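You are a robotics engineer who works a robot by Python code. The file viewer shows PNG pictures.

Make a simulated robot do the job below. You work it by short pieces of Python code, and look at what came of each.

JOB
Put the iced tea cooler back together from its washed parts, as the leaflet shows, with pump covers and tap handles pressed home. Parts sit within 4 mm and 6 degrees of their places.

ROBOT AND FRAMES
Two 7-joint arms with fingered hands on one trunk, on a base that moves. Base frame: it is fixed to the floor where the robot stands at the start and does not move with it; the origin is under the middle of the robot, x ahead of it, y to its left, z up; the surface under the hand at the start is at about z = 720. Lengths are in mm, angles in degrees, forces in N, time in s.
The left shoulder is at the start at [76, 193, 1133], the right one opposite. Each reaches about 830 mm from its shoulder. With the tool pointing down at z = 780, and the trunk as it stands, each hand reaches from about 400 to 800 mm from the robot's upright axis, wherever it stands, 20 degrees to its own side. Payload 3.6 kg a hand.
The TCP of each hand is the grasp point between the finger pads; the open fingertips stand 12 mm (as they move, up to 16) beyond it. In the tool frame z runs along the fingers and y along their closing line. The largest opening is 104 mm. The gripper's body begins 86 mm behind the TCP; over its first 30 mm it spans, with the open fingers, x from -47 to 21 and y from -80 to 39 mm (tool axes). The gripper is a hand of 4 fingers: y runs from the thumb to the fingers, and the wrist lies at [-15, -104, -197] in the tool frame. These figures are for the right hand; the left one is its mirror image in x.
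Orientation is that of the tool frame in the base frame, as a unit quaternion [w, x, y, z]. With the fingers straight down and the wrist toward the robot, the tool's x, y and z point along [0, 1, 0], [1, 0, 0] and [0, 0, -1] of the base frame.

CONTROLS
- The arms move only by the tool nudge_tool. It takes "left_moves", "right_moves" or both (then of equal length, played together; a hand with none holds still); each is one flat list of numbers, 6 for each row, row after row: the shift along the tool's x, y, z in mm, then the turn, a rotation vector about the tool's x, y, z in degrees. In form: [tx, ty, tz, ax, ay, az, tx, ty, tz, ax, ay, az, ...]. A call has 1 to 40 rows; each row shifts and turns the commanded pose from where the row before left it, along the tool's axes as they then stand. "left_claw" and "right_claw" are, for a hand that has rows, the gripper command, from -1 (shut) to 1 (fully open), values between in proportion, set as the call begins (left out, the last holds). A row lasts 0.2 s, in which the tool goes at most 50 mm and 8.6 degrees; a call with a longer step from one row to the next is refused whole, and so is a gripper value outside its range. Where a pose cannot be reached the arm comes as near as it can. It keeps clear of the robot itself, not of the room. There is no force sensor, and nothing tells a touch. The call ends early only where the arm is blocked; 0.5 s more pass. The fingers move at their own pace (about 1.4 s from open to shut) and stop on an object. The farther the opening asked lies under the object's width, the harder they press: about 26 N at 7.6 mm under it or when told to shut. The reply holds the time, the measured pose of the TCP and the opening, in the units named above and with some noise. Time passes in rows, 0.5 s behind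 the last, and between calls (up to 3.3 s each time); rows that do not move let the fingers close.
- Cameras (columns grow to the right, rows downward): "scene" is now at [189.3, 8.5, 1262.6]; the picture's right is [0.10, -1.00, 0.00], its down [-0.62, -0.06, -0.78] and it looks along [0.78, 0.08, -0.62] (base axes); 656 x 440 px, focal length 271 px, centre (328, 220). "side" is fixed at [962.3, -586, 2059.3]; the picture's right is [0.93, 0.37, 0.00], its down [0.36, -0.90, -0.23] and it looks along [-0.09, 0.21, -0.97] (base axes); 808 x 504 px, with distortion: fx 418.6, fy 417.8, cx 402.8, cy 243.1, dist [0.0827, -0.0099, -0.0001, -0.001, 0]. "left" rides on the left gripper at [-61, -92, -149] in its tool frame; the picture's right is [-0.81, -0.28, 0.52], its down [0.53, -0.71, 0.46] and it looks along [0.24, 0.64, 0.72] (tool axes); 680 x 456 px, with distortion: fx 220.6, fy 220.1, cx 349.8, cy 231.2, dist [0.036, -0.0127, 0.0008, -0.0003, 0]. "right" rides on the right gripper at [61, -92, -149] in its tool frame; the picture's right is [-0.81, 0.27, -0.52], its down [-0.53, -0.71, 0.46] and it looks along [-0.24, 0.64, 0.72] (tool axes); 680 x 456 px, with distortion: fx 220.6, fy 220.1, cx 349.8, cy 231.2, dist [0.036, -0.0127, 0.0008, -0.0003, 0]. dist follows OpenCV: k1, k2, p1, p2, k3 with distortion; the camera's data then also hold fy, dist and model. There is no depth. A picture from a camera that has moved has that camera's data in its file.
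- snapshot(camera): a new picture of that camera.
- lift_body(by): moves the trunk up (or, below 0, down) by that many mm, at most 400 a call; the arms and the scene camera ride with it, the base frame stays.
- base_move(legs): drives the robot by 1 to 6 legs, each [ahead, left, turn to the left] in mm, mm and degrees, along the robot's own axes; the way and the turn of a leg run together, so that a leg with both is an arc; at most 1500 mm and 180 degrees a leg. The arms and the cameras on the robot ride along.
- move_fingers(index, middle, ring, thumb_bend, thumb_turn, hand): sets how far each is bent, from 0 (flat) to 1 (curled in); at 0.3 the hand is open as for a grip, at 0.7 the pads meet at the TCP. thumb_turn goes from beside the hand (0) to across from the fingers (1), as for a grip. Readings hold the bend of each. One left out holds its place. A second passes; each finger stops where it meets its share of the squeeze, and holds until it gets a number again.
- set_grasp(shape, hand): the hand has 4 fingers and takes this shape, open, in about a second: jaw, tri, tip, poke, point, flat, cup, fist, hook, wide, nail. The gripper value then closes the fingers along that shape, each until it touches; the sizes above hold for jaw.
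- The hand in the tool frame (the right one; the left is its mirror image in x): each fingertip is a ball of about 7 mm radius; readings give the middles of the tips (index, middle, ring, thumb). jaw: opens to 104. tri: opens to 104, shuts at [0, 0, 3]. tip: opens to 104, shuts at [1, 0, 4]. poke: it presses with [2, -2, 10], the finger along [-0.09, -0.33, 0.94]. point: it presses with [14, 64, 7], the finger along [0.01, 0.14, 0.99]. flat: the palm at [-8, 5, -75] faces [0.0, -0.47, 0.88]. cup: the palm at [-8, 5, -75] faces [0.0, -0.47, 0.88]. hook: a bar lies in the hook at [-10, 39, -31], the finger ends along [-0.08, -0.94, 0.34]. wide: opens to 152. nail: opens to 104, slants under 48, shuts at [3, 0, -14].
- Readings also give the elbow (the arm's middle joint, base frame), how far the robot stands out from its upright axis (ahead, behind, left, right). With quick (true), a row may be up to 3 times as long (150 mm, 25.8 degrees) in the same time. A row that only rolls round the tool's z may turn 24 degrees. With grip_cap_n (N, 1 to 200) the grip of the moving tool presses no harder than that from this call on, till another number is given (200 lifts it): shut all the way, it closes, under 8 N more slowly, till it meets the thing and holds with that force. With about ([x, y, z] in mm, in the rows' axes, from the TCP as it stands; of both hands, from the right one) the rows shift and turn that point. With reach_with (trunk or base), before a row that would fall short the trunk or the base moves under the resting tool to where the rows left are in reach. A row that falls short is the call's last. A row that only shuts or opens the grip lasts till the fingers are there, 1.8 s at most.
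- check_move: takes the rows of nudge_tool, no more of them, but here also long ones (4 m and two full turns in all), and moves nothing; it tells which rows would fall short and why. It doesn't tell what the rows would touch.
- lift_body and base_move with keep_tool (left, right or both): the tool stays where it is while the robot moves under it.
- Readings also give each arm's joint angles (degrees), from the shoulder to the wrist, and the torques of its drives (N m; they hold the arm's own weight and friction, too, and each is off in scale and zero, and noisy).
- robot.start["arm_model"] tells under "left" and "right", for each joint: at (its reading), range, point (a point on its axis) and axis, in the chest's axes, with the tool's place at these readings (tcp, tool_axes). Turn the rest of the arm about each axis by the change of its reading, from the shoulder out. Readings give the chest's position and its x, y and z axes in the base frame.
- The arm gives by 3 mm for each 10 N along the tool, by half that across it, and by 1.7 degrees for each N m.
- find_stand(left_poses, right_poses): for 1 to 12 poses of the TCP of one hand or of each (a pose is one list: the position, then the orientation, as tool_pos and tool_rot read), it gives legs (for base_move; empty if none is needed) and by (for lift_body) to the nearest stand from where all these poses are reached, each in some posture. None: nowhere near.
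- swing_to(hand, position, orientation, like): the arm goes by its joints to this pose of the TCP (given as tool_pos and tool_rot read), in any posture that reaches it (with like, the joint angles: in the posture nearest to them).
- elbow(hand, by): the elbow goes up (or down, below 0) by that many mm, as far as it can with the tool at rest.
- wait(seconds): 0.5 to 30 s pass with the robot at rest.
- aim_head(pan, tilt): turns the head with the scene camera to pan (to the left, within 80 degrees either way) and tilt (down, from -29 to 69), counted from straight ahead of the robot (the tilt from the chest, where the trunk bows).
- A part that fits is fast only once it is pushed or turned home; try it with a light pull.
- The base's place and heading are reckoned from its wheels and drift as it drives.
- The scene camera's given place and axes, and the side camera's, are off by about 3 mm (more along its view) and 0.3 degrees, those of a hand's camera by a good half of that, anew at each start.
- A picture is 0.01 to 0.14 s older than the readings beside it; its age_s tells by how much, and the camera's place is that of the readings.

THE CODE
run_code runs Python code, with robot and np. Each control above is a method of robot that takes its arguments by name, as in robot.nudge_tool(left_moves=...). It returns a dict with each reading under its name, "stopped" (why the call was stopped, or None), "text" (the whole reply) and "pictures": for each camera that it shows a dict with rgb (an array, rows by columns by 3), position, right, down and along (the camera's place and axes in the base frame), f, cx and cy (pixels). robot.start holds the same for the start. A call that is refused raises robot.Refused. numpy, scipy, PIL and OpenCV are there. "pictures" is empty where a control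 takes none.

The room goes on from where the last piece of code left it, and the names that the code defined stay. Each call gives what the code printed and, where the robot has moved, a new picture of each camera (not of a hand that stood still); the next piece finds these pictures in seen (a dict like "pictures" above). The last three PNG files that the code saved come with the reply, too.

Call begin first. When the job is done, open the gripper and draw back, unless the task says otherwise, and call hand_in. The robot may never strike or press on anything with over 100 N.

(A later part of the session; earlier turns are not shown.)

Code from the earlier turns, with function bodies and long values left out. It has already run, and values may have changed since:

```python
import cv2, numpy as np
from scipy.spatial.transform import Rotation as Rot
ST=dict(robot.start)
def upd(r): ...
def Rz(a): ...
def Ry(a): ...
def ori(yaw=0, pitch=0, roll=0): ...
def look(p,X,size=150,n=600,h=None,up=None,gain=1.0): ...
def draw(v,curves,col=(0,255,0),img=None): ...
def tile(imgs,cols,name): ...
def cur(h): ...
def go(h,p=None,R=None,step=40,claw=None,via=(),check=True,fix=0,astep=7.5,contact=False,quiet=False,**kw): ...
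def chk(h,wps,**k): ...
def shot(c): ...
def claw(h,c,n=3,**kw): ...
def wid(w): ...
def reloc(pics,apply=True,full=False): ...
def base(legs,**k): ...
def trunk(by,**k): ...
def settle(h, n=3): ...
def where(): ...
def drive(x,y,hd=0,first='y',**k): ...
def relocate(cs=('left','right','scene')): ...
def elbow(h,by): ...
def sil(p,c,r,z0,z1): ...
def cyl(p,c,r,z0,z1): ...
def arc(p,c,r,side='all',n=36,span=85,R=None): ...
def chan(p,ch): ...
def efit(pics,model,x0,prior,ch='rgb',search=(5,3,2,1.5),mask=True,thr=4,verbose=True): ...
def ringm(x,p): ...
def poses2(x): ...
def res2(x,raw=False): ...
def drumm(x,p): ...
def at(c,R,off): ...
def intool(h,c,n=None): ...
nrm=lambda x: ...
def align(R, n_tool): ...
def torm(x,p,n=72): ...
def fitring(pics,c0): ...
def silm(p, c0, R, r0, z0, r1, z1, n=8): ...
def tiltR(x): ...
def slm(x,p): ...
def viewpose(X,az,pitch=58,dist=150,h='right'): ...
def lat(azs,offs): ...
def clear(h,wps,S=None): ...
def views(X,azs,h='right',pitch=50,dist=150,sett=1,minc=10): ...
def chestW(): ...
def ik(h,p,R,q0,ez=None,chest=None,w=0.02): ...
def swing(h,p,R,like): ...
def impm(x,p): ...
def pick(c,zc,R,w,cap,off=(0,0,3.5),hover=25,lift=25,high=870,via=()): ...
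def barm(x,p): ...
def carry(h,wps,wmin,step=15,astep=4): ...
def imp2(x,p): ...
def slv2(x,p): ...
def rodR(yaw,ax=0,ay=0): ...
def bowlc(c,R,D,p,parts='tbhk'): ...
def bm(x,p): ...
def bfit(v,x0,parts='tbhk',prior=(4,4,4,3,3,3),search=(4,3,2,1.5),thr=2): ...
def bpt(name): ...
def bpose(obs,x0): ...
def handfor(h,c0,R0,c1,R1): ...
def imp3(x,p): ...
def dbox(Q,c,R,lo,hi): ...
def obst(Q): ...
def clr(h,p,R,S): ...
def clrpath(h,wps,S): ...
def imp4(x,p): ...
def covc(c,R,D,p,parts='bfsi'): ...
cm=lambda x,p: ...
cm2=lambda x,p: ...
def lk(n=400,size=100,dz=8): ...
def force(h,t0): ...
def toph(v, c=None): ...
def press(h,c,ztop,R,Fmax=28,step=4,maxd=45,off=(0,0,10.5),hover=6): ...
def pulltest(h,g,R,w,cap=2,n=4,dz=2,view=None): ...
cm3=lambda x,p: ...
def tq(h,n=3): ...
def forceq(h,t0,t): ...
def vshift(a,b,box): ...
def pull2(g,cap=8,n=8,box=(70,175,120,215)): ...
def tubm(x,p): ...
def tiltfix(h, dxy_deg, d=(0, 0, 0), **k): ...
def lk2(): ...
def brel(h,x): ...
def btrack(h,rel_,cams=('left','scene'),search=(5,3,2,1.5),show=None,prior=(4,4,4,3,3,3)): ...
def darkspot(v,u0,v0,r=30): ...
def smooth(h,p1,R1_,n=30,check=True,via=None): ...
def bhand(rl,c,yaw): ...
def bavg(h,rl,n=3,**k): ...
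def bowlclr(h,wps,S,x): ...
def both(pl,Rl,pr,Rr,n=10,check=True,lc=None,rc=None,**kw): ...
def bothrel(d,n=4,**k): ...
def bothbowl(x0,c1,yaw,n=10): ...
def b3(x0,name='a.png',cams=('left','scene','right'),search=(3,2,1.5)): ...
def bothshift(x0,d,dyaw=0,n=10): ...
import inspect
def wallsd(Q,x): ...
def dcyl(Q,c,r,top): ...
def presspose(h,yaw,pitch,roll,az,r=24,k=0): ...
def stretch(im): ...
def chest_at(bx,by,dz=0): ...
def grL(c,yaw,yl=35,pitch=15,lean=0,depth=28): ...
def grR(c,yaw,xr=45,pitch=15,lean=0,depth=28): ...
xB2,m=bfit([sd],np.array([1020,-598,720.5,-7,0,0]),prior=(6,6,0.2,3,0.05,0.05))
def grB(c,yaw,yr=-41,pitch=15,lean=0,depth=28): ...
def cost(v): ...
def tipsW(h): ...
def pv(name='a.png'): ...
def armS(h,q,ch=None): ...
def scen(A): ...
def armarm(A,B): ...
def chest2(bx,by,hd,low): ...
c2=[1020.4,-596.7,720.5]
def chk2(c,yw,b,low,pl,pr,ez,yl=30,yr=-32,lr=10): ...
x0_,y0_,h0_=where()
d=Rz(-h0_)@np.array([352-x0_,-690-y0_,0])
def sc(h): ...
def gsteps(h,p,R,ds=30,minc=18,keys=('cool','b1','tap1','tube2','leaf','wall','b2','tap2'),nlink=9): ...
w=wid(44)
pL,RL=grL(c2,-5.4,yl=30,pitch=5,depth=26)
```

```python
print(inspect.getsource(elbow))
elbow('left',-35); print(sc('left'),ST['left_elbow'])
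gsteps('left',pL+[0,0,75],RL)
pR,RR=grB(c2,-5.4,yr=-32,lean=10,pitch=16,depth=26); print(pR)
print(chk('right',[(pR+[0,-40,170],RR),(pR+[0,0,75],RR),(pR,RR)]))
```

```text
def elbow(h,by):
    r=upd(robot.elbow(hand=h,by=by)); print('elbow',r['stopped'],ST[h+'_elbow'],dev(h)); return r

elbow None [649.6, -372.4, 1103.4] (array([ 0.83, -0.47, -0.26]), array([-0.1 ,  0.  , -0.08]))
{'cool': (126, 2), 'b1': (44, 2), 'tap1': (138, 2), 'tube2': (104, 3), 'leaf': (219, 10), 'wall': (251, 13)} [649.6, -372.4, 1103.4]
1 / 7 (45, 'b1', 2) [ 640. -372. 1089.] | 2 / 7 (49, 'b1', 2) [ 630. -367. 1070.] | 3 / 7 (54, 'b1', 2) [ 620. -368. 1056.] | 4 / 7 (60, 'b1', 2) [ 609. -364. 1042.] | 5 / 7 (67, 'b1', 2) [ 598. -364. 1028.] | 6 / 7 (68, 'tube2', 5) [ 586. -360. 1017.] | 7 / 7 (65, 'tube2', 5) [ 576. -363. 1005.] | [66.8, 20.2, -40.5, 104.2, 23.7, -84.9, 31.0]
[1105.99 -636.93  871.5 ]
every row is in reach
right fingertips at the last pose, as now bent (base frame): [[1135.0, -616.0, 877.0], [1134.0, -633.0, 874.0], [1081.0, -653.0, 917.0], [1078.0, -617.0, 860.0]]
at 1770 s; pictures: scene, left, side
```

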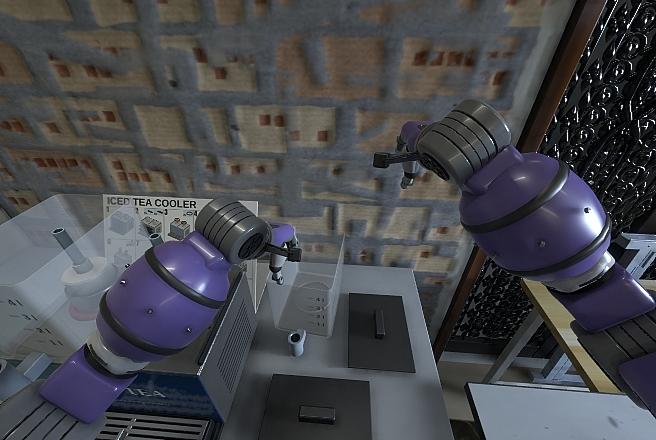

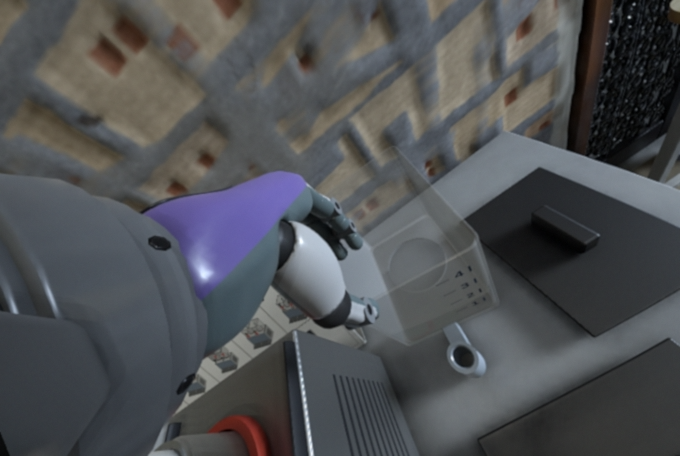

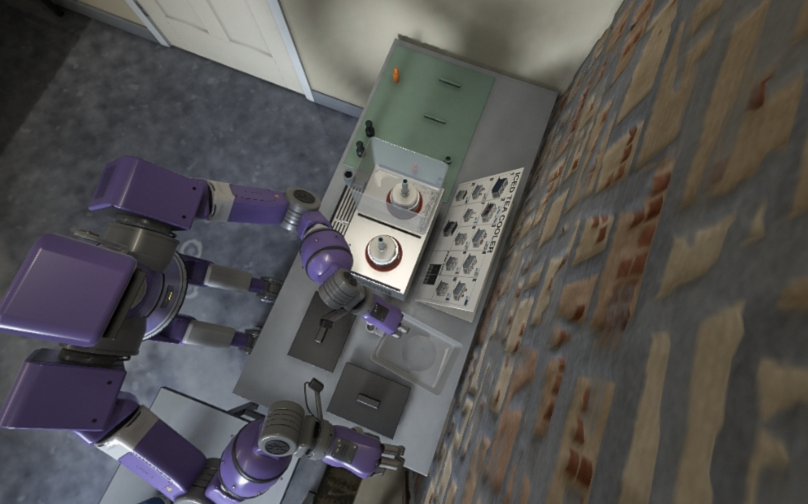

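```python
go('right',pR+[0,0,75],RR,via=[(pR+[-20,-60,170],RR)],step=25,astep=5); settle('right',2); settle('left',1)
print(ST['right_joint angles'],armarm(armS('left',ST['left_joint angles']),armS('right',ST['right_joint angles'])))
vs=[shot(c) for c in('left','scene','right')]
xB2b,m=bfit(vs,xB2,prior=(5,5,2,3,0.1,0.1))
tile([draw(look(v,xB2b[:3]+[-25,0,100],380,530,gain=1.3),m(xB2b,v)) for v in vs],3,'a.png')
for v in vs: bfit([v],xB2b,prior=(5,5,0.2,3,0.1,0.1),search=(3,2,1.5))
```

```text
go right est [1105.2  -637.78  945.56] meas-est [-0.46 -0.55 -0.57] [0.08 0.09 0.12] w 44.6
[82.8, 5.2, -42.7, 55.7, 3.5, -60.1, 57.3] (33, (14, 25))
fit [1016.83 -592.67  721.7    -5.46    0.     -0.03] n [107, 125, 41] med [0.44, 0.47, 0.49]
fit [1017.09 -592.53  721.71   -5.45    0.07   -0.12] n [106] med [0.36]
fit [1018.36 -592.32  721.69   -5.26   -0.03   -0.06] n [132] med [0.34]
fit [1015.98 -592.71  721.64   -5.62   -0.05   -0.1 ] n [44] med [0.42]
at 1776 s; pictures: scene, right, side, a.png
```

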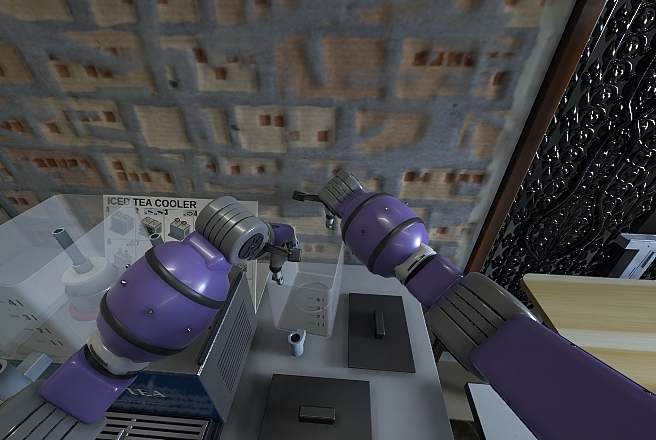

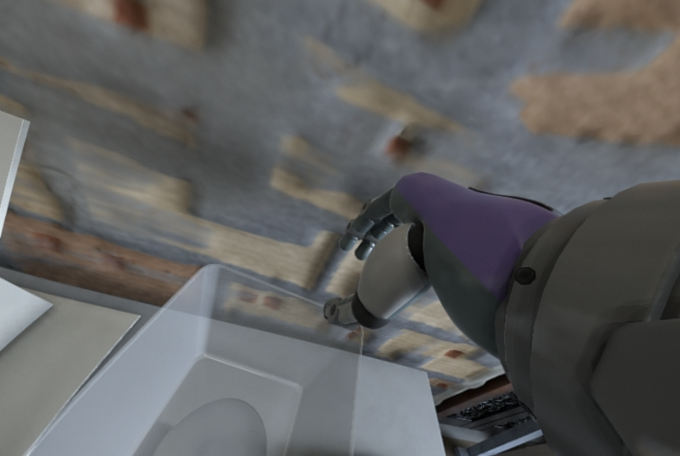

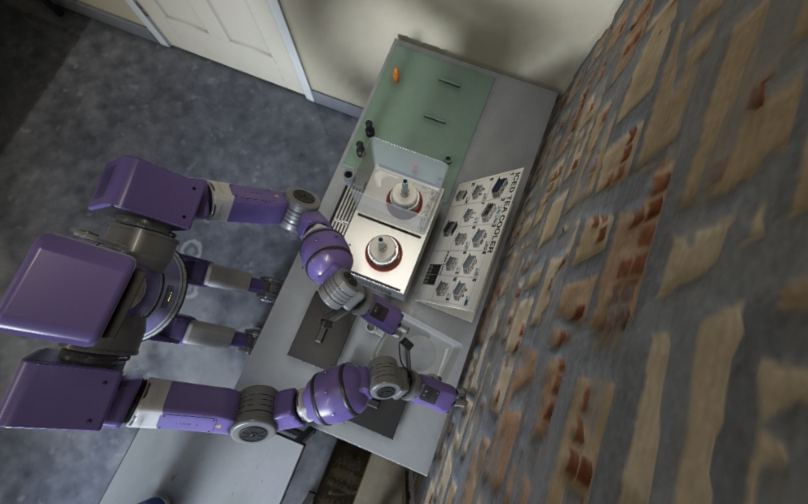

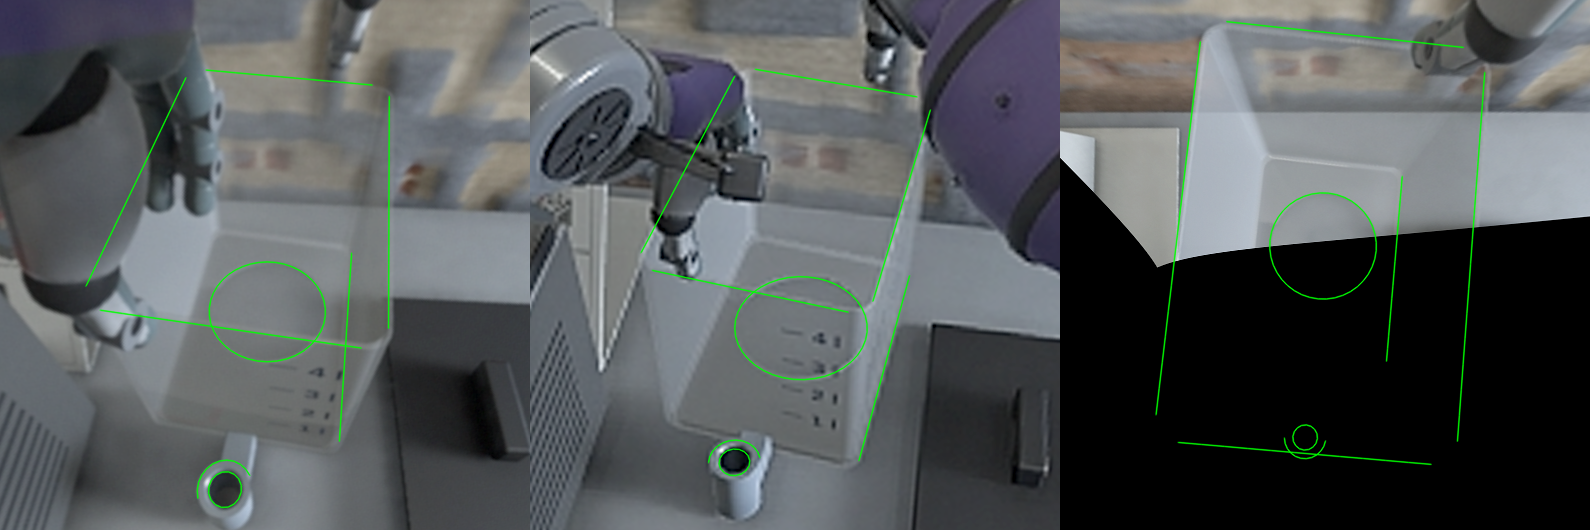

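```python
cB=xB2b[:3]; yB=xB2b[3]
pL,RL=grL(cB,yB,yl=30,pitch=5,depth=26); pR,RR=grB(cB,yB,yr=-32,lean=10,pitch=16,depth=26)
both(pL+[0,0,50],RL,pR+[0,0,50],RR,5)
both(pL+[0,0,20],RL,pR+[0,0,20],RR,6); print(sc('left'),ST['left_elbow'])
both(pL,RL,pR,RR,6); print(sc('left'),ST['left_elbow'])
settle('left',1); settle('right',1)
xB2c=b3(xB2b); print(xB2c)
for h in('left','right'): print(h,(tipsW(h)-xB2c[:3])@Rz(xB2c[3]))
```

```text
both dev [-0.74  1.18  0.4 ] [ 0.92  1.28 -0.4 ]
both dev [-1.56 -0.21  0.3 ] [-0.49  0.09  0.3 ]
{'cool': (43, 4), 'b1': (87, 4), 'tap1': (98, 2), 'tube2': (52, 5), 'leaf': (118, 10), 'wall': (257, 13)} [549.1, -362.9, 984.3]
both dev [-1.25  0.88 -0.6 ] [ 1.21 -0.42  1.4 ]
{'cool': (31, 5), 'b1': (90, 4), 'tap1': (105, 2), 'tube2': (51, 6), 'leaf': (112, 10), 'wall': (257, 13)} [543.7, -362.4, 980.7]
fit [1016.38 -592.56  721.62   -5.39    0.19    0.16] n [106, 120, 46] med [0.56, 0.5, 0.28]
[1016.38 -592.56  721.62   -5.39    0.19    0.16]
left [[ -91.15   21.19  149.67]
 [ -90.52   39.09  149.71]
 [-131.05   55.89  204.92]
 [-149.52   30.27  144.68]]
right [[117.72 -24.01 157.58]
 [118.48 -41.62 154.37]
 [ 66.65 -65.21 196.96]
 [ 60.78 -29.73 140.48]]
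at 1782 s; pictures: scene, right, left, side, a.png
```

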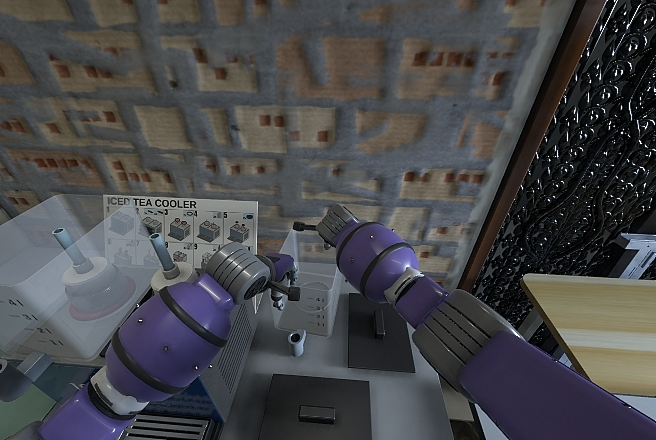

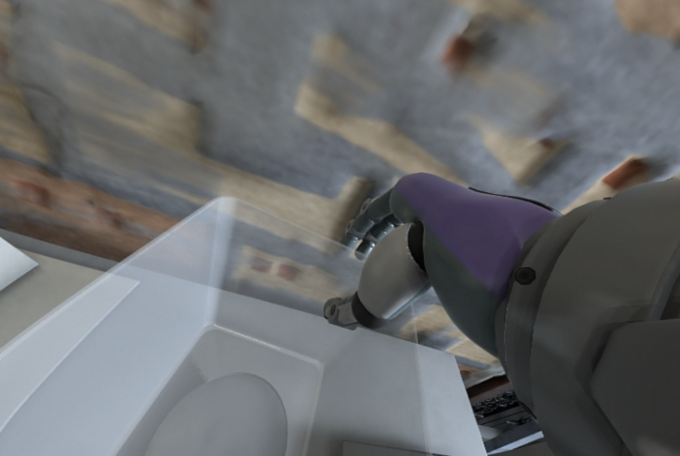

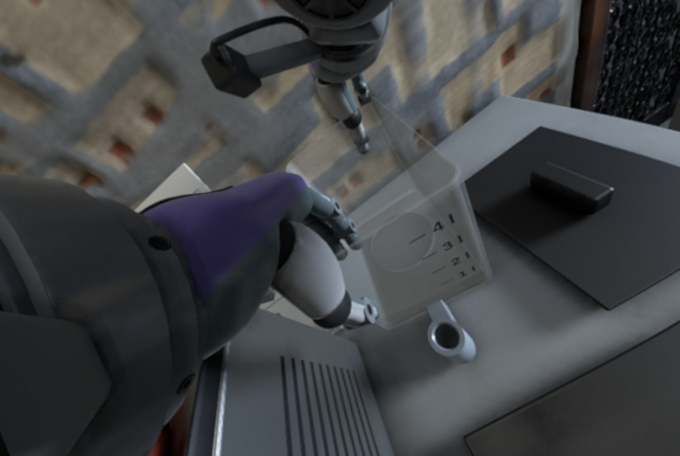

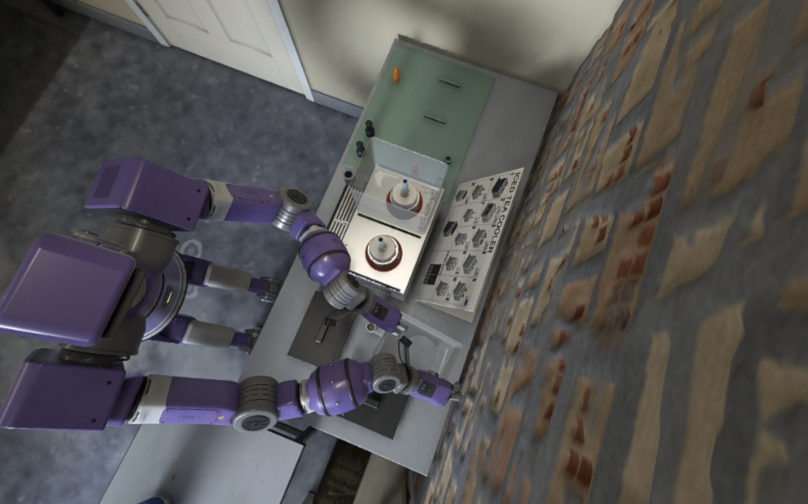

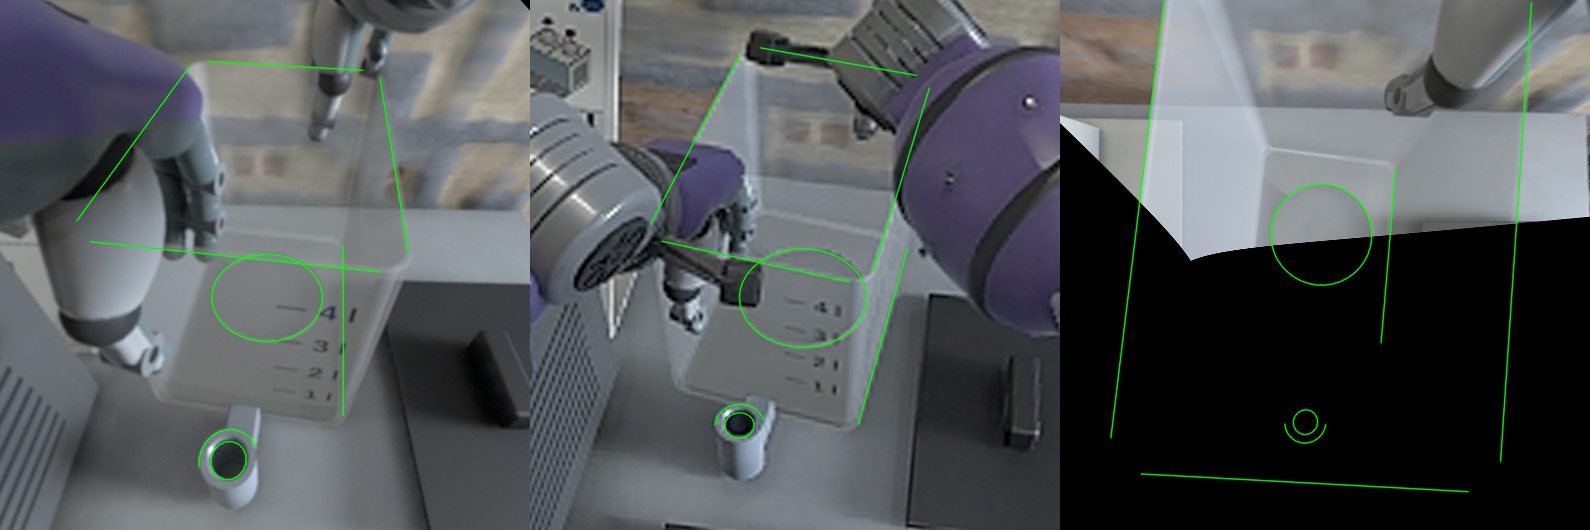

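```python
bothrel(np.zeros(3),n=4,lc=wid(16),rc=wid(16))
bothrel(np.zeros(3),n=8,lc=-1,rc=-1,grip_cap_n=14)
print(ST['left_gripper_width'],ST['right_gripper_width'])
for h in('left','right'): print(h,np.round((tipsW(h)-xB2c[:3])@Rz(xB2c[3]),1).tolist())
xa=b3(xB2c,'b.png')
bothrel(np.array([0,0,14.]),n=8); upd(robot.wait(seconds=1.0))
xb=b3(xa+[0,0,11,0,0,0]); print(ST['left_gripper_width'],ST['right_gripper_width'])
```

```text
both dev [-0.53  0.11 -0.36] [-0.9   0.43  0.31]
both dev [-0.13  0.11 -0.16] [-0.2   1.42  0.81]
0.1 0.0
left [[-112.0, 21.2, 147.4], [-112.3, 37.9, 148.0], [-130.9, 54.7, 215.1], [-124.1, 30.6, 148.4]]
right [[96.5, -23.9, 151.2], [95.6, -41.9, 149.3], [66.4, -67.7, 207.7], [83.3, -31.4, 147.0]]
fit [1015.68 -592.29  722.54   -5.26    0.27    0.15] n [108, 125, 43] med [0.62, 0.48, 0.26]
both dev [ 0.17  0.   -1.16] [-1.4   1.13 -3.49]
fit [1015.63 -591.33  733.08   -5.82    0.64    0.21] n [102, 115, 37] med [0.34, 0.5, 0.32]
0.5 0.0
at 1790 s; pictures: scene, right, left, side, b.png, a.png
```

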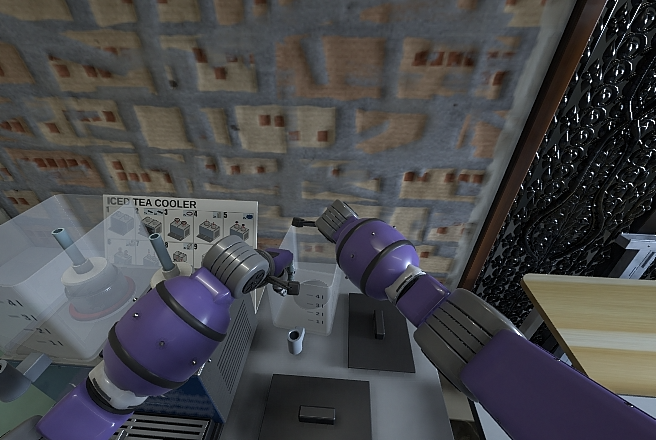

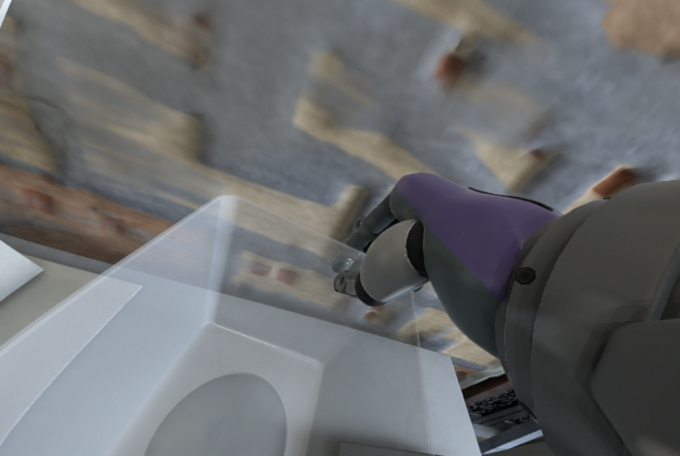

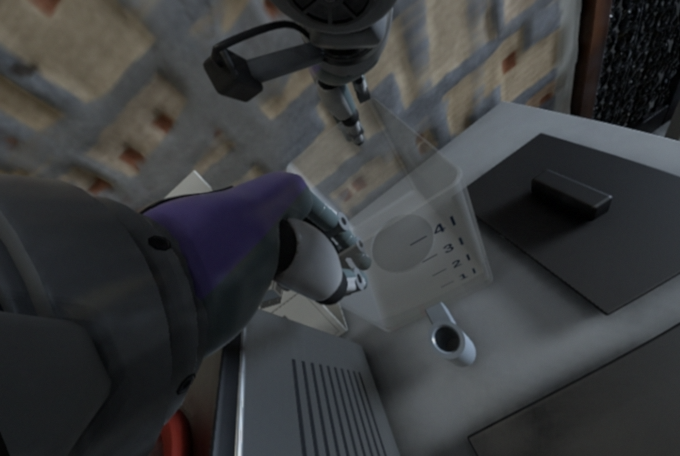

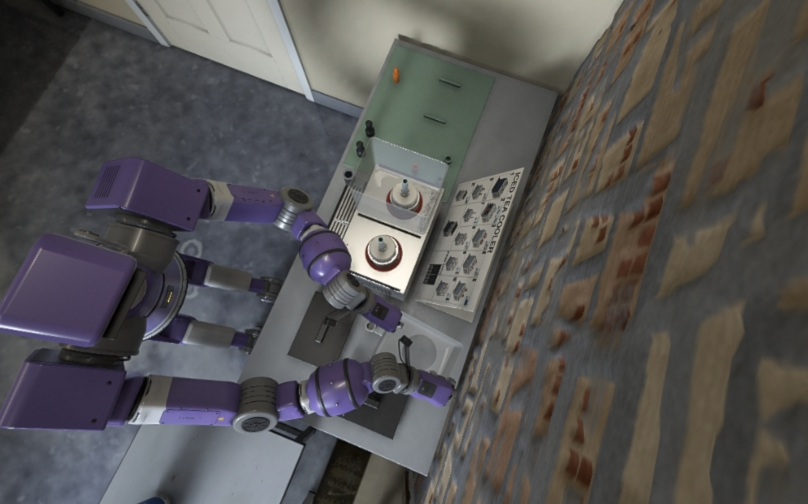

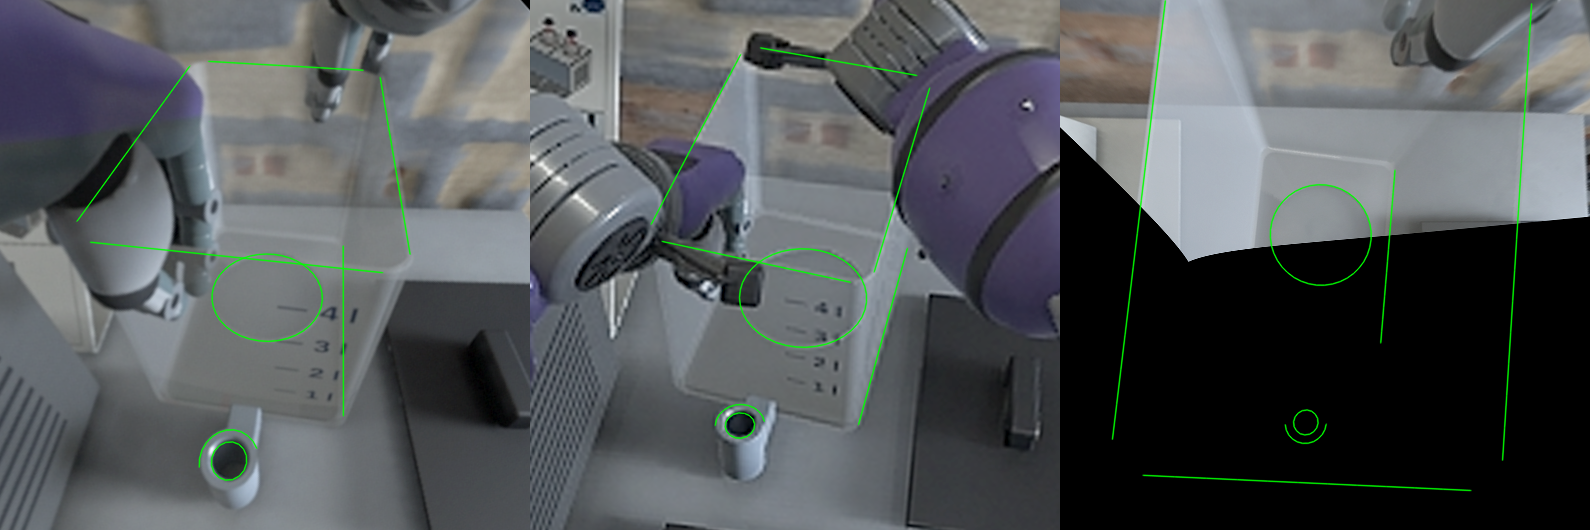

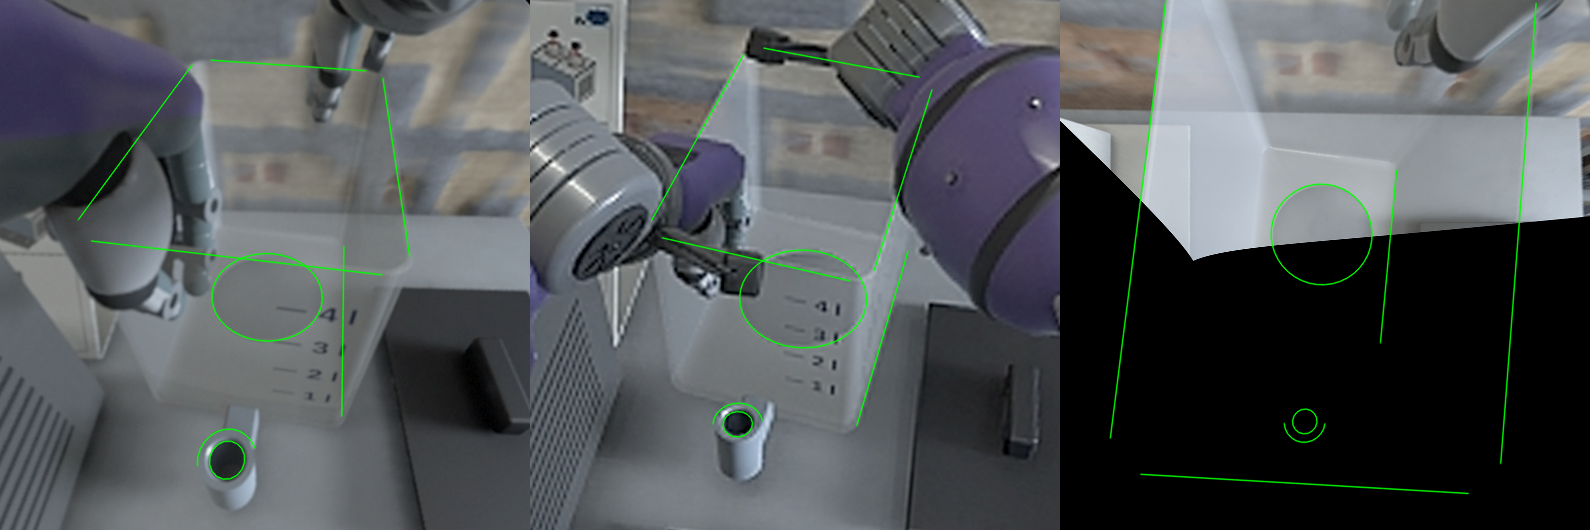

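```python
def relb(x): return [np.round((cur(h)[0]-x[:3])@rodR(*x[3:]),1).tolist() for h in('left','right')]
print(relb(xb)); upd(robot.wait(seconds=3)); x=b3(xb); print(relb(x))
def mins(h,keys=('cool','b1','tap1','tube2','leaf','wall')):
    s=sc(h); return min((s[k][0],k,s[k][1]) for k in keys if k in s)
for d in([0,-5,50],[-10,-10,70],[-15,-5,70]):
    bothrel(np.array(d,float),n=10); x=x+np.r_[d,0,0,0]; print(mins('left'),ST['left_elbow'],ST['left_joint angles'],ST['right_joint angles'])
upd(robot.wait(seconds=0.5)); x=b3(x); print(relb(x))
```

```text
[[-119.8, 29.7, 152.5], [89.3, -31.3, 155.2]]
code52:30: RuntimeWarning: invalid value encountered in cast
  m=handmask(p['cam'],im.shape); ok&=m[np.clip(uv[:,1].astype(int),0,H-1),np.clip(uv[:,0].astype(int),0,W-1)]>0
fit [1015.58 -590.82  732.67   -5.65    0.8     0.2 ] n [99, 114, 35] med [0.33, 0.51, 0.31]
[[-119.7, 30.0, 152.8], [89.3, -31.6, 155.7]]
both dev [ 0.63  0.1  -1.26] [-0.03  1.82 -1.89]
(63, 'tube2', 5) [570.7, -362.1, 997.3] [64.7, 20.1, -40.1, 104.7, 22.4, -84.1, 30.6] [81.6, 5.4, -42.8, 56.4, 2.6, -59.9, 58.1]
both dev [ 0.84 -1.02  0.24] [-0.23  0.71 -2.59]
(71, 'b1', 2) [599.5, -367.0, 1025.3] [72.0, 18.3, -38.8, 109.2, 26.4, -95.2, 32.7] [84.7, 8.7, -41.3, 67.0, 7.1, -70.8, 54.8]
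both dev [1.81 0.3  0.14] [-0.77  0.54 -1.29]
(58, 'b1', 2) [624.4, -374.7, 1062.2] [79.7, 15.8, -35.6, 112.1, 30.8, -106.2, 33.9] [88.9, 9.5, -38.5, 73.9, 9.7, -81.0, 51.9]
fit [ 992.02 -607.75  923.17   -5.53    2.02   -0.06] n [92, 113, 52] med [0.5, 0.52, 0.29]
[[-120.3, 30.4, 152.0], [88.5, -31.6, 155.7]]
at 1800 s; pictures: scene, right, left, side, a.png
```

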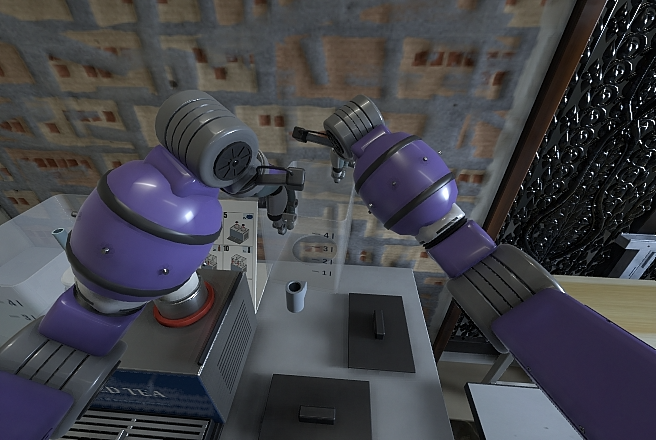

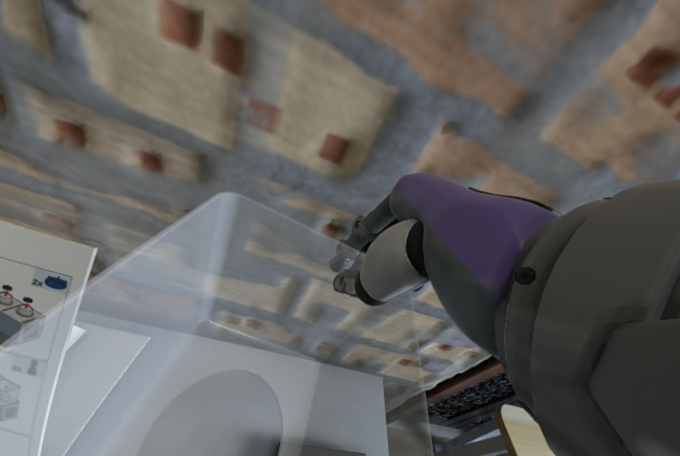

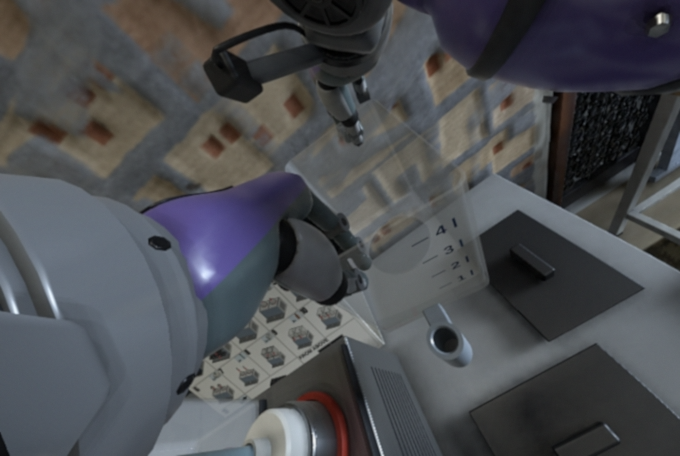

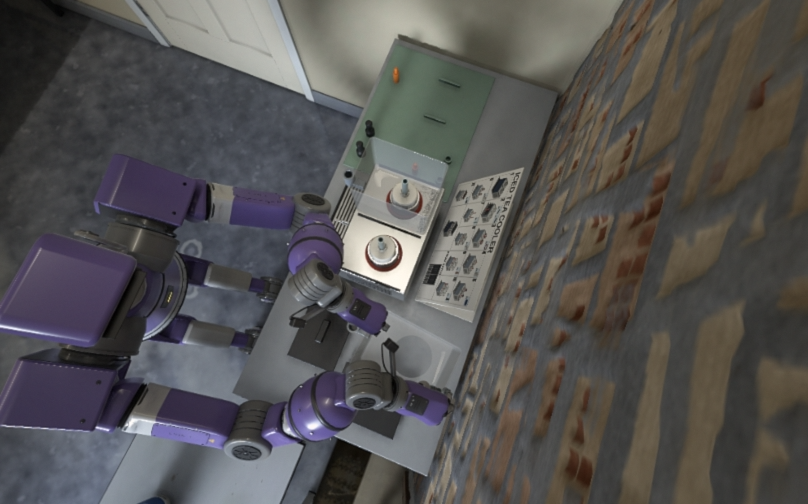

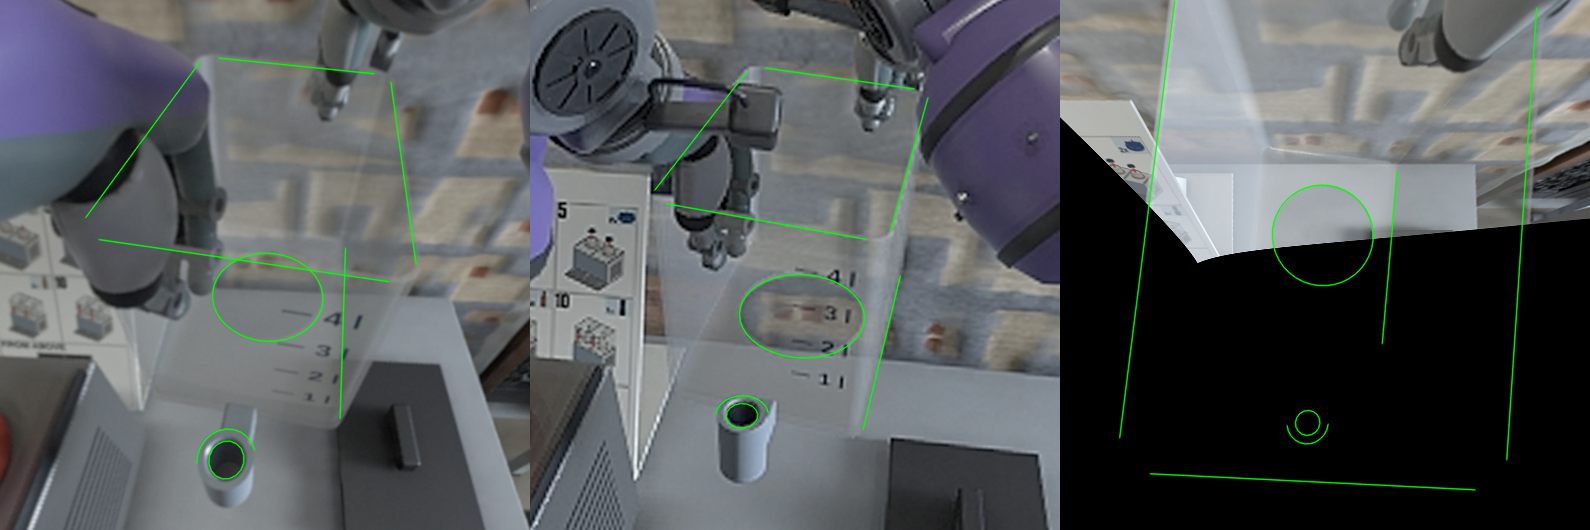

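```python
pl,Rl=cur('left'); pr,Rr=cur('right')
piv=pl+Rl@[0,0,3]; Rl2=Rz(x[3])@Ry(-11)@Rz(-x[3])@Rl; pl2=piv-Rl2@[0,0,3]
both(pl2,Rl2,pr,Rr,10)
bothshift(x,[0,0,0],6.0,n=10); x[3]+=6
upd(robot.wait(seconds=0.5)); x=b3(x,'b.png'); print(relb(x),ST['left_joint angles'],ST['right_joint angles'])
pl,Rl=cur('left'); pr,Rr=cur('right')
trunk(90); dl=cur('left')[0]-pl; dr=cur('right')[0]-pr; print(dl,dr)
upd(robot.wait(seconds=0.5)); x=b3(x+np.r_[(dl+dr)/2,0,0,0]); print(relb(x),ST['left_joint angles'],ST['right_joint angles'],mins('left'))
```

```text
both dev [1.87 0.85 1.35] [-0.87  0.44 -1.19]
both dev [-0.46  0.79  0.05] [ 0.03  1.68 -1.09]
fit [ 992.06 -605.09  924.02    0.55    3.04   -0.02] n [93, 119, 47] med [0.44, 0.54, 0.29]
[[-120.5, 30.5, 151.0], [88.9, -31.7, 155.3]] [75.2, 15.8, -39.9, 120.8, 17.1, -103.9, 40.9] [89.1, 9.8, -37.8, 72.5, 13.8, -76.6, 46.6]
trunk None [340.6, -691.4, 1313.3] [-531.0, 5.0]
[ 1.73 -0.73 88.05] [ 1.02  0.87 83.21]
fit [ 992.25 -606.27 1010.08    0.96    2.66    0.95] n [78, 115, 54] med [0.56, 0.48, 0.33]
[[-121.8, 31.1, 151.6], [86.2, -31.1, 155.2]] [56.1, 8.4, -32.5, 108.9, 10.7, -96.6, 29.3] [77.3, -1.9, -23.0, 48.6, 3.2, -64.4, 34.5] (137, 'b1', 2)
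at 1808 s; pictures: scene, right, left, side, b.png, a.png
```

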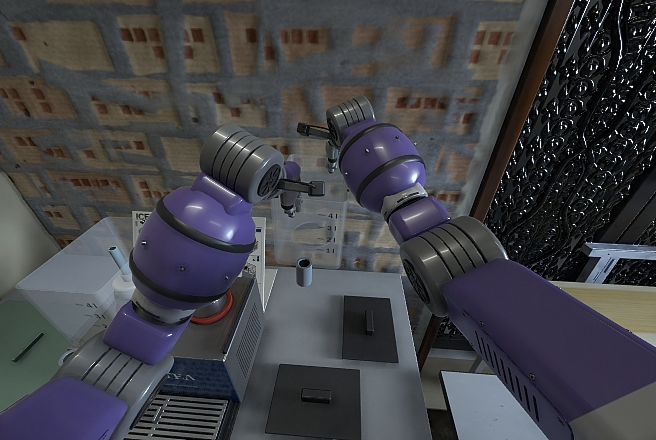

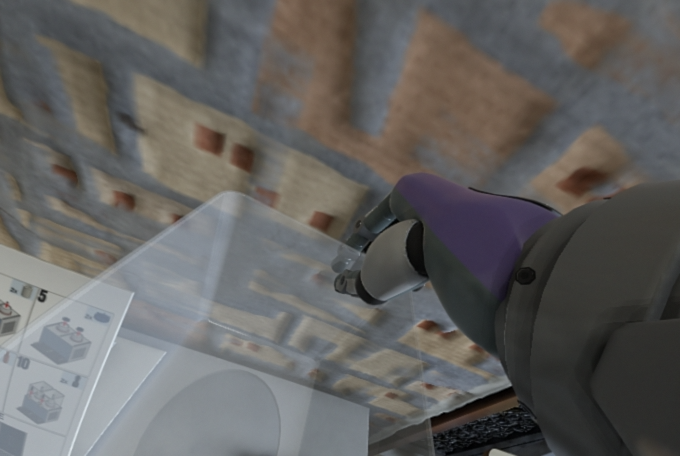

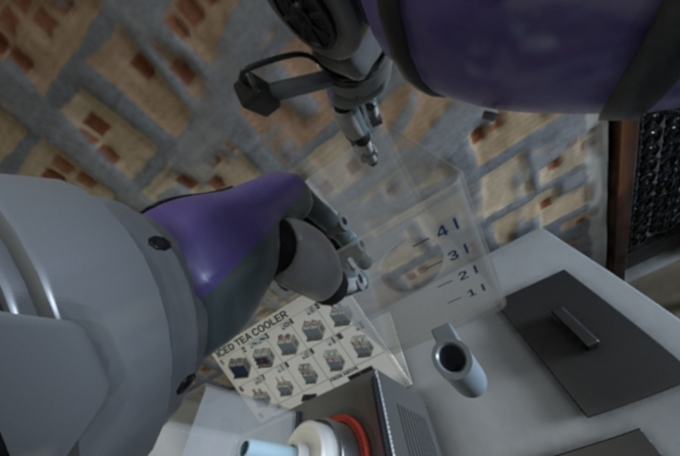

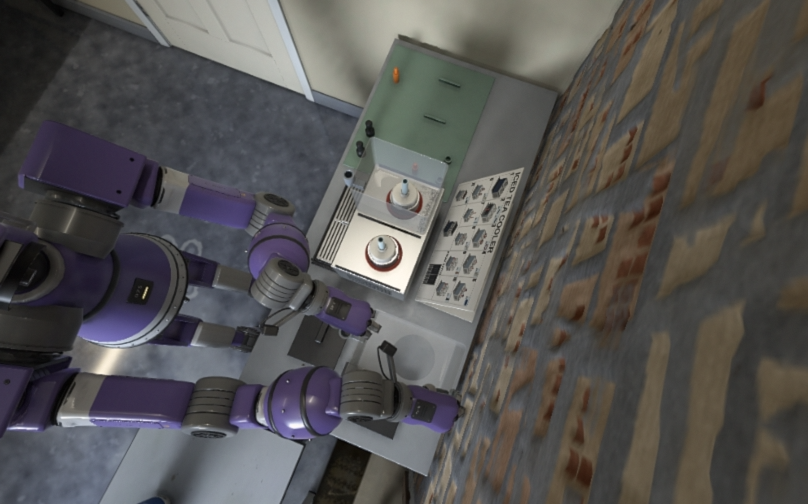

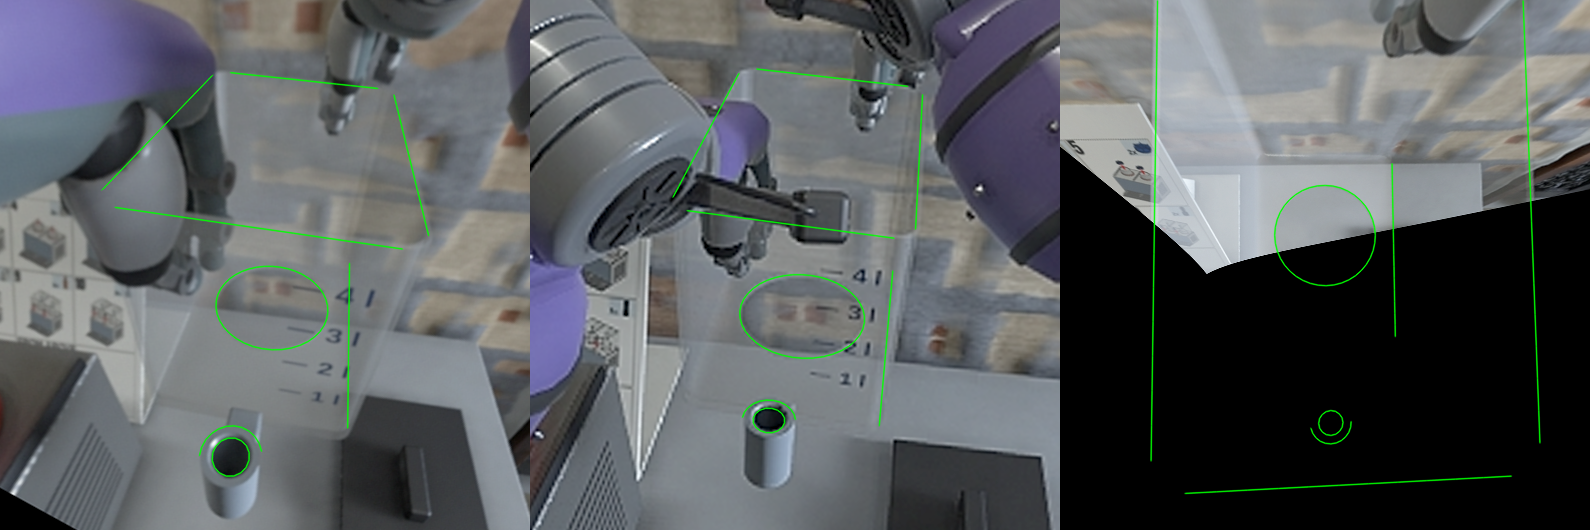

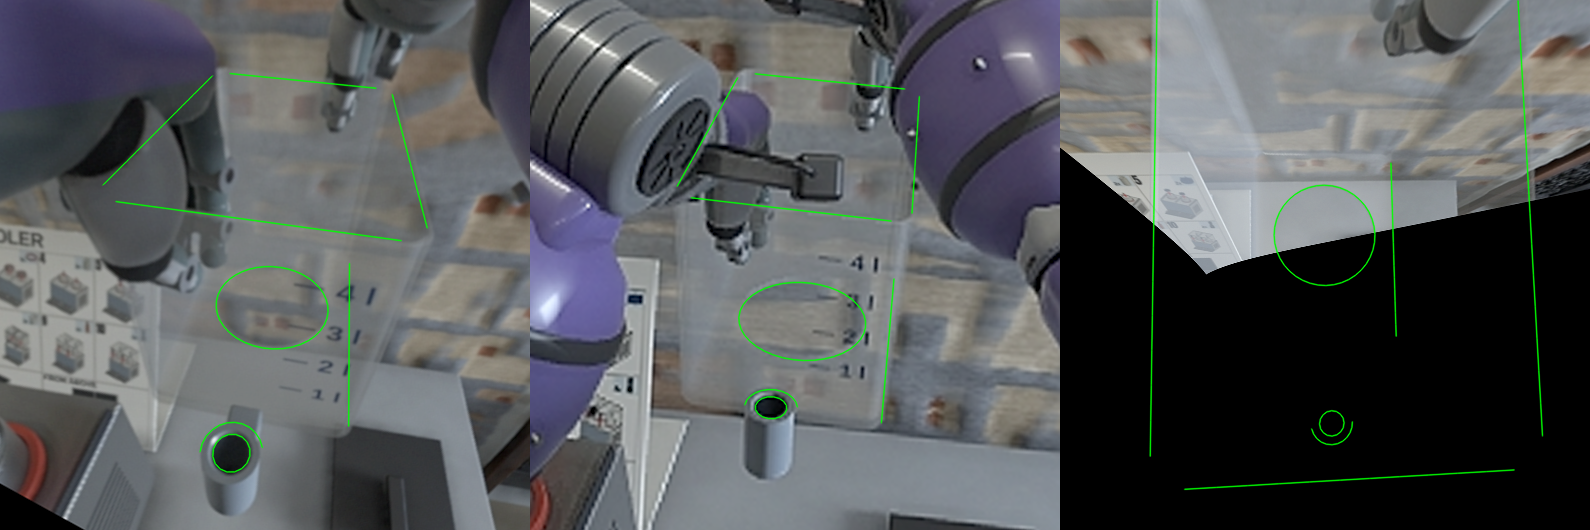

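```python
pl,Rl=cur('left'); pr,Rr=cur('right')
d=np.array([-8,0,103.])
both(pl+d,Rl,pr+d+[2,0,3],Rr,14); upd(robot.wait(seconds=0.5))
x=b3(x+np.r_[d,0,0,-0.8]); print(relb(x),ST['left_joint angles'],ST['right_joint angles'],mins('left'))
x0_,y0_,h0_=where(); dW=np.array([822-x[0],-397-x[1],0]); dleg=Rz(-h0_)@dW; print(where(),dW,dleg)
```

```text
both dev [0.59 0.8  2.09] [-1.36 -1.11  3.43]
fit [ 986.75 -605.67 1115.11    0.38    3.46   -0.34] n [95, 112, 42] med [0.48, 0.62, 0.32]
[[-121.1, 31.4, 152.0], [89.5, -28.7, 154.6]] [76.3, 13.3, -37.9, 106.2, 26.7, -104.6, 38.6] [90.5, -0.9, -27.6, 45.2, 11.3, -72.4, 34.6] (129, 'b1', 2)
(np.float64(354.59812112332764), np.float64(-699.0030858002391), np.float64(9.716514663799963)) [-164.75  208.67    0.  ] [-127.17  233.48    0.  ]
at 1811 s; pictures: scene, right, left, side, a.png
```

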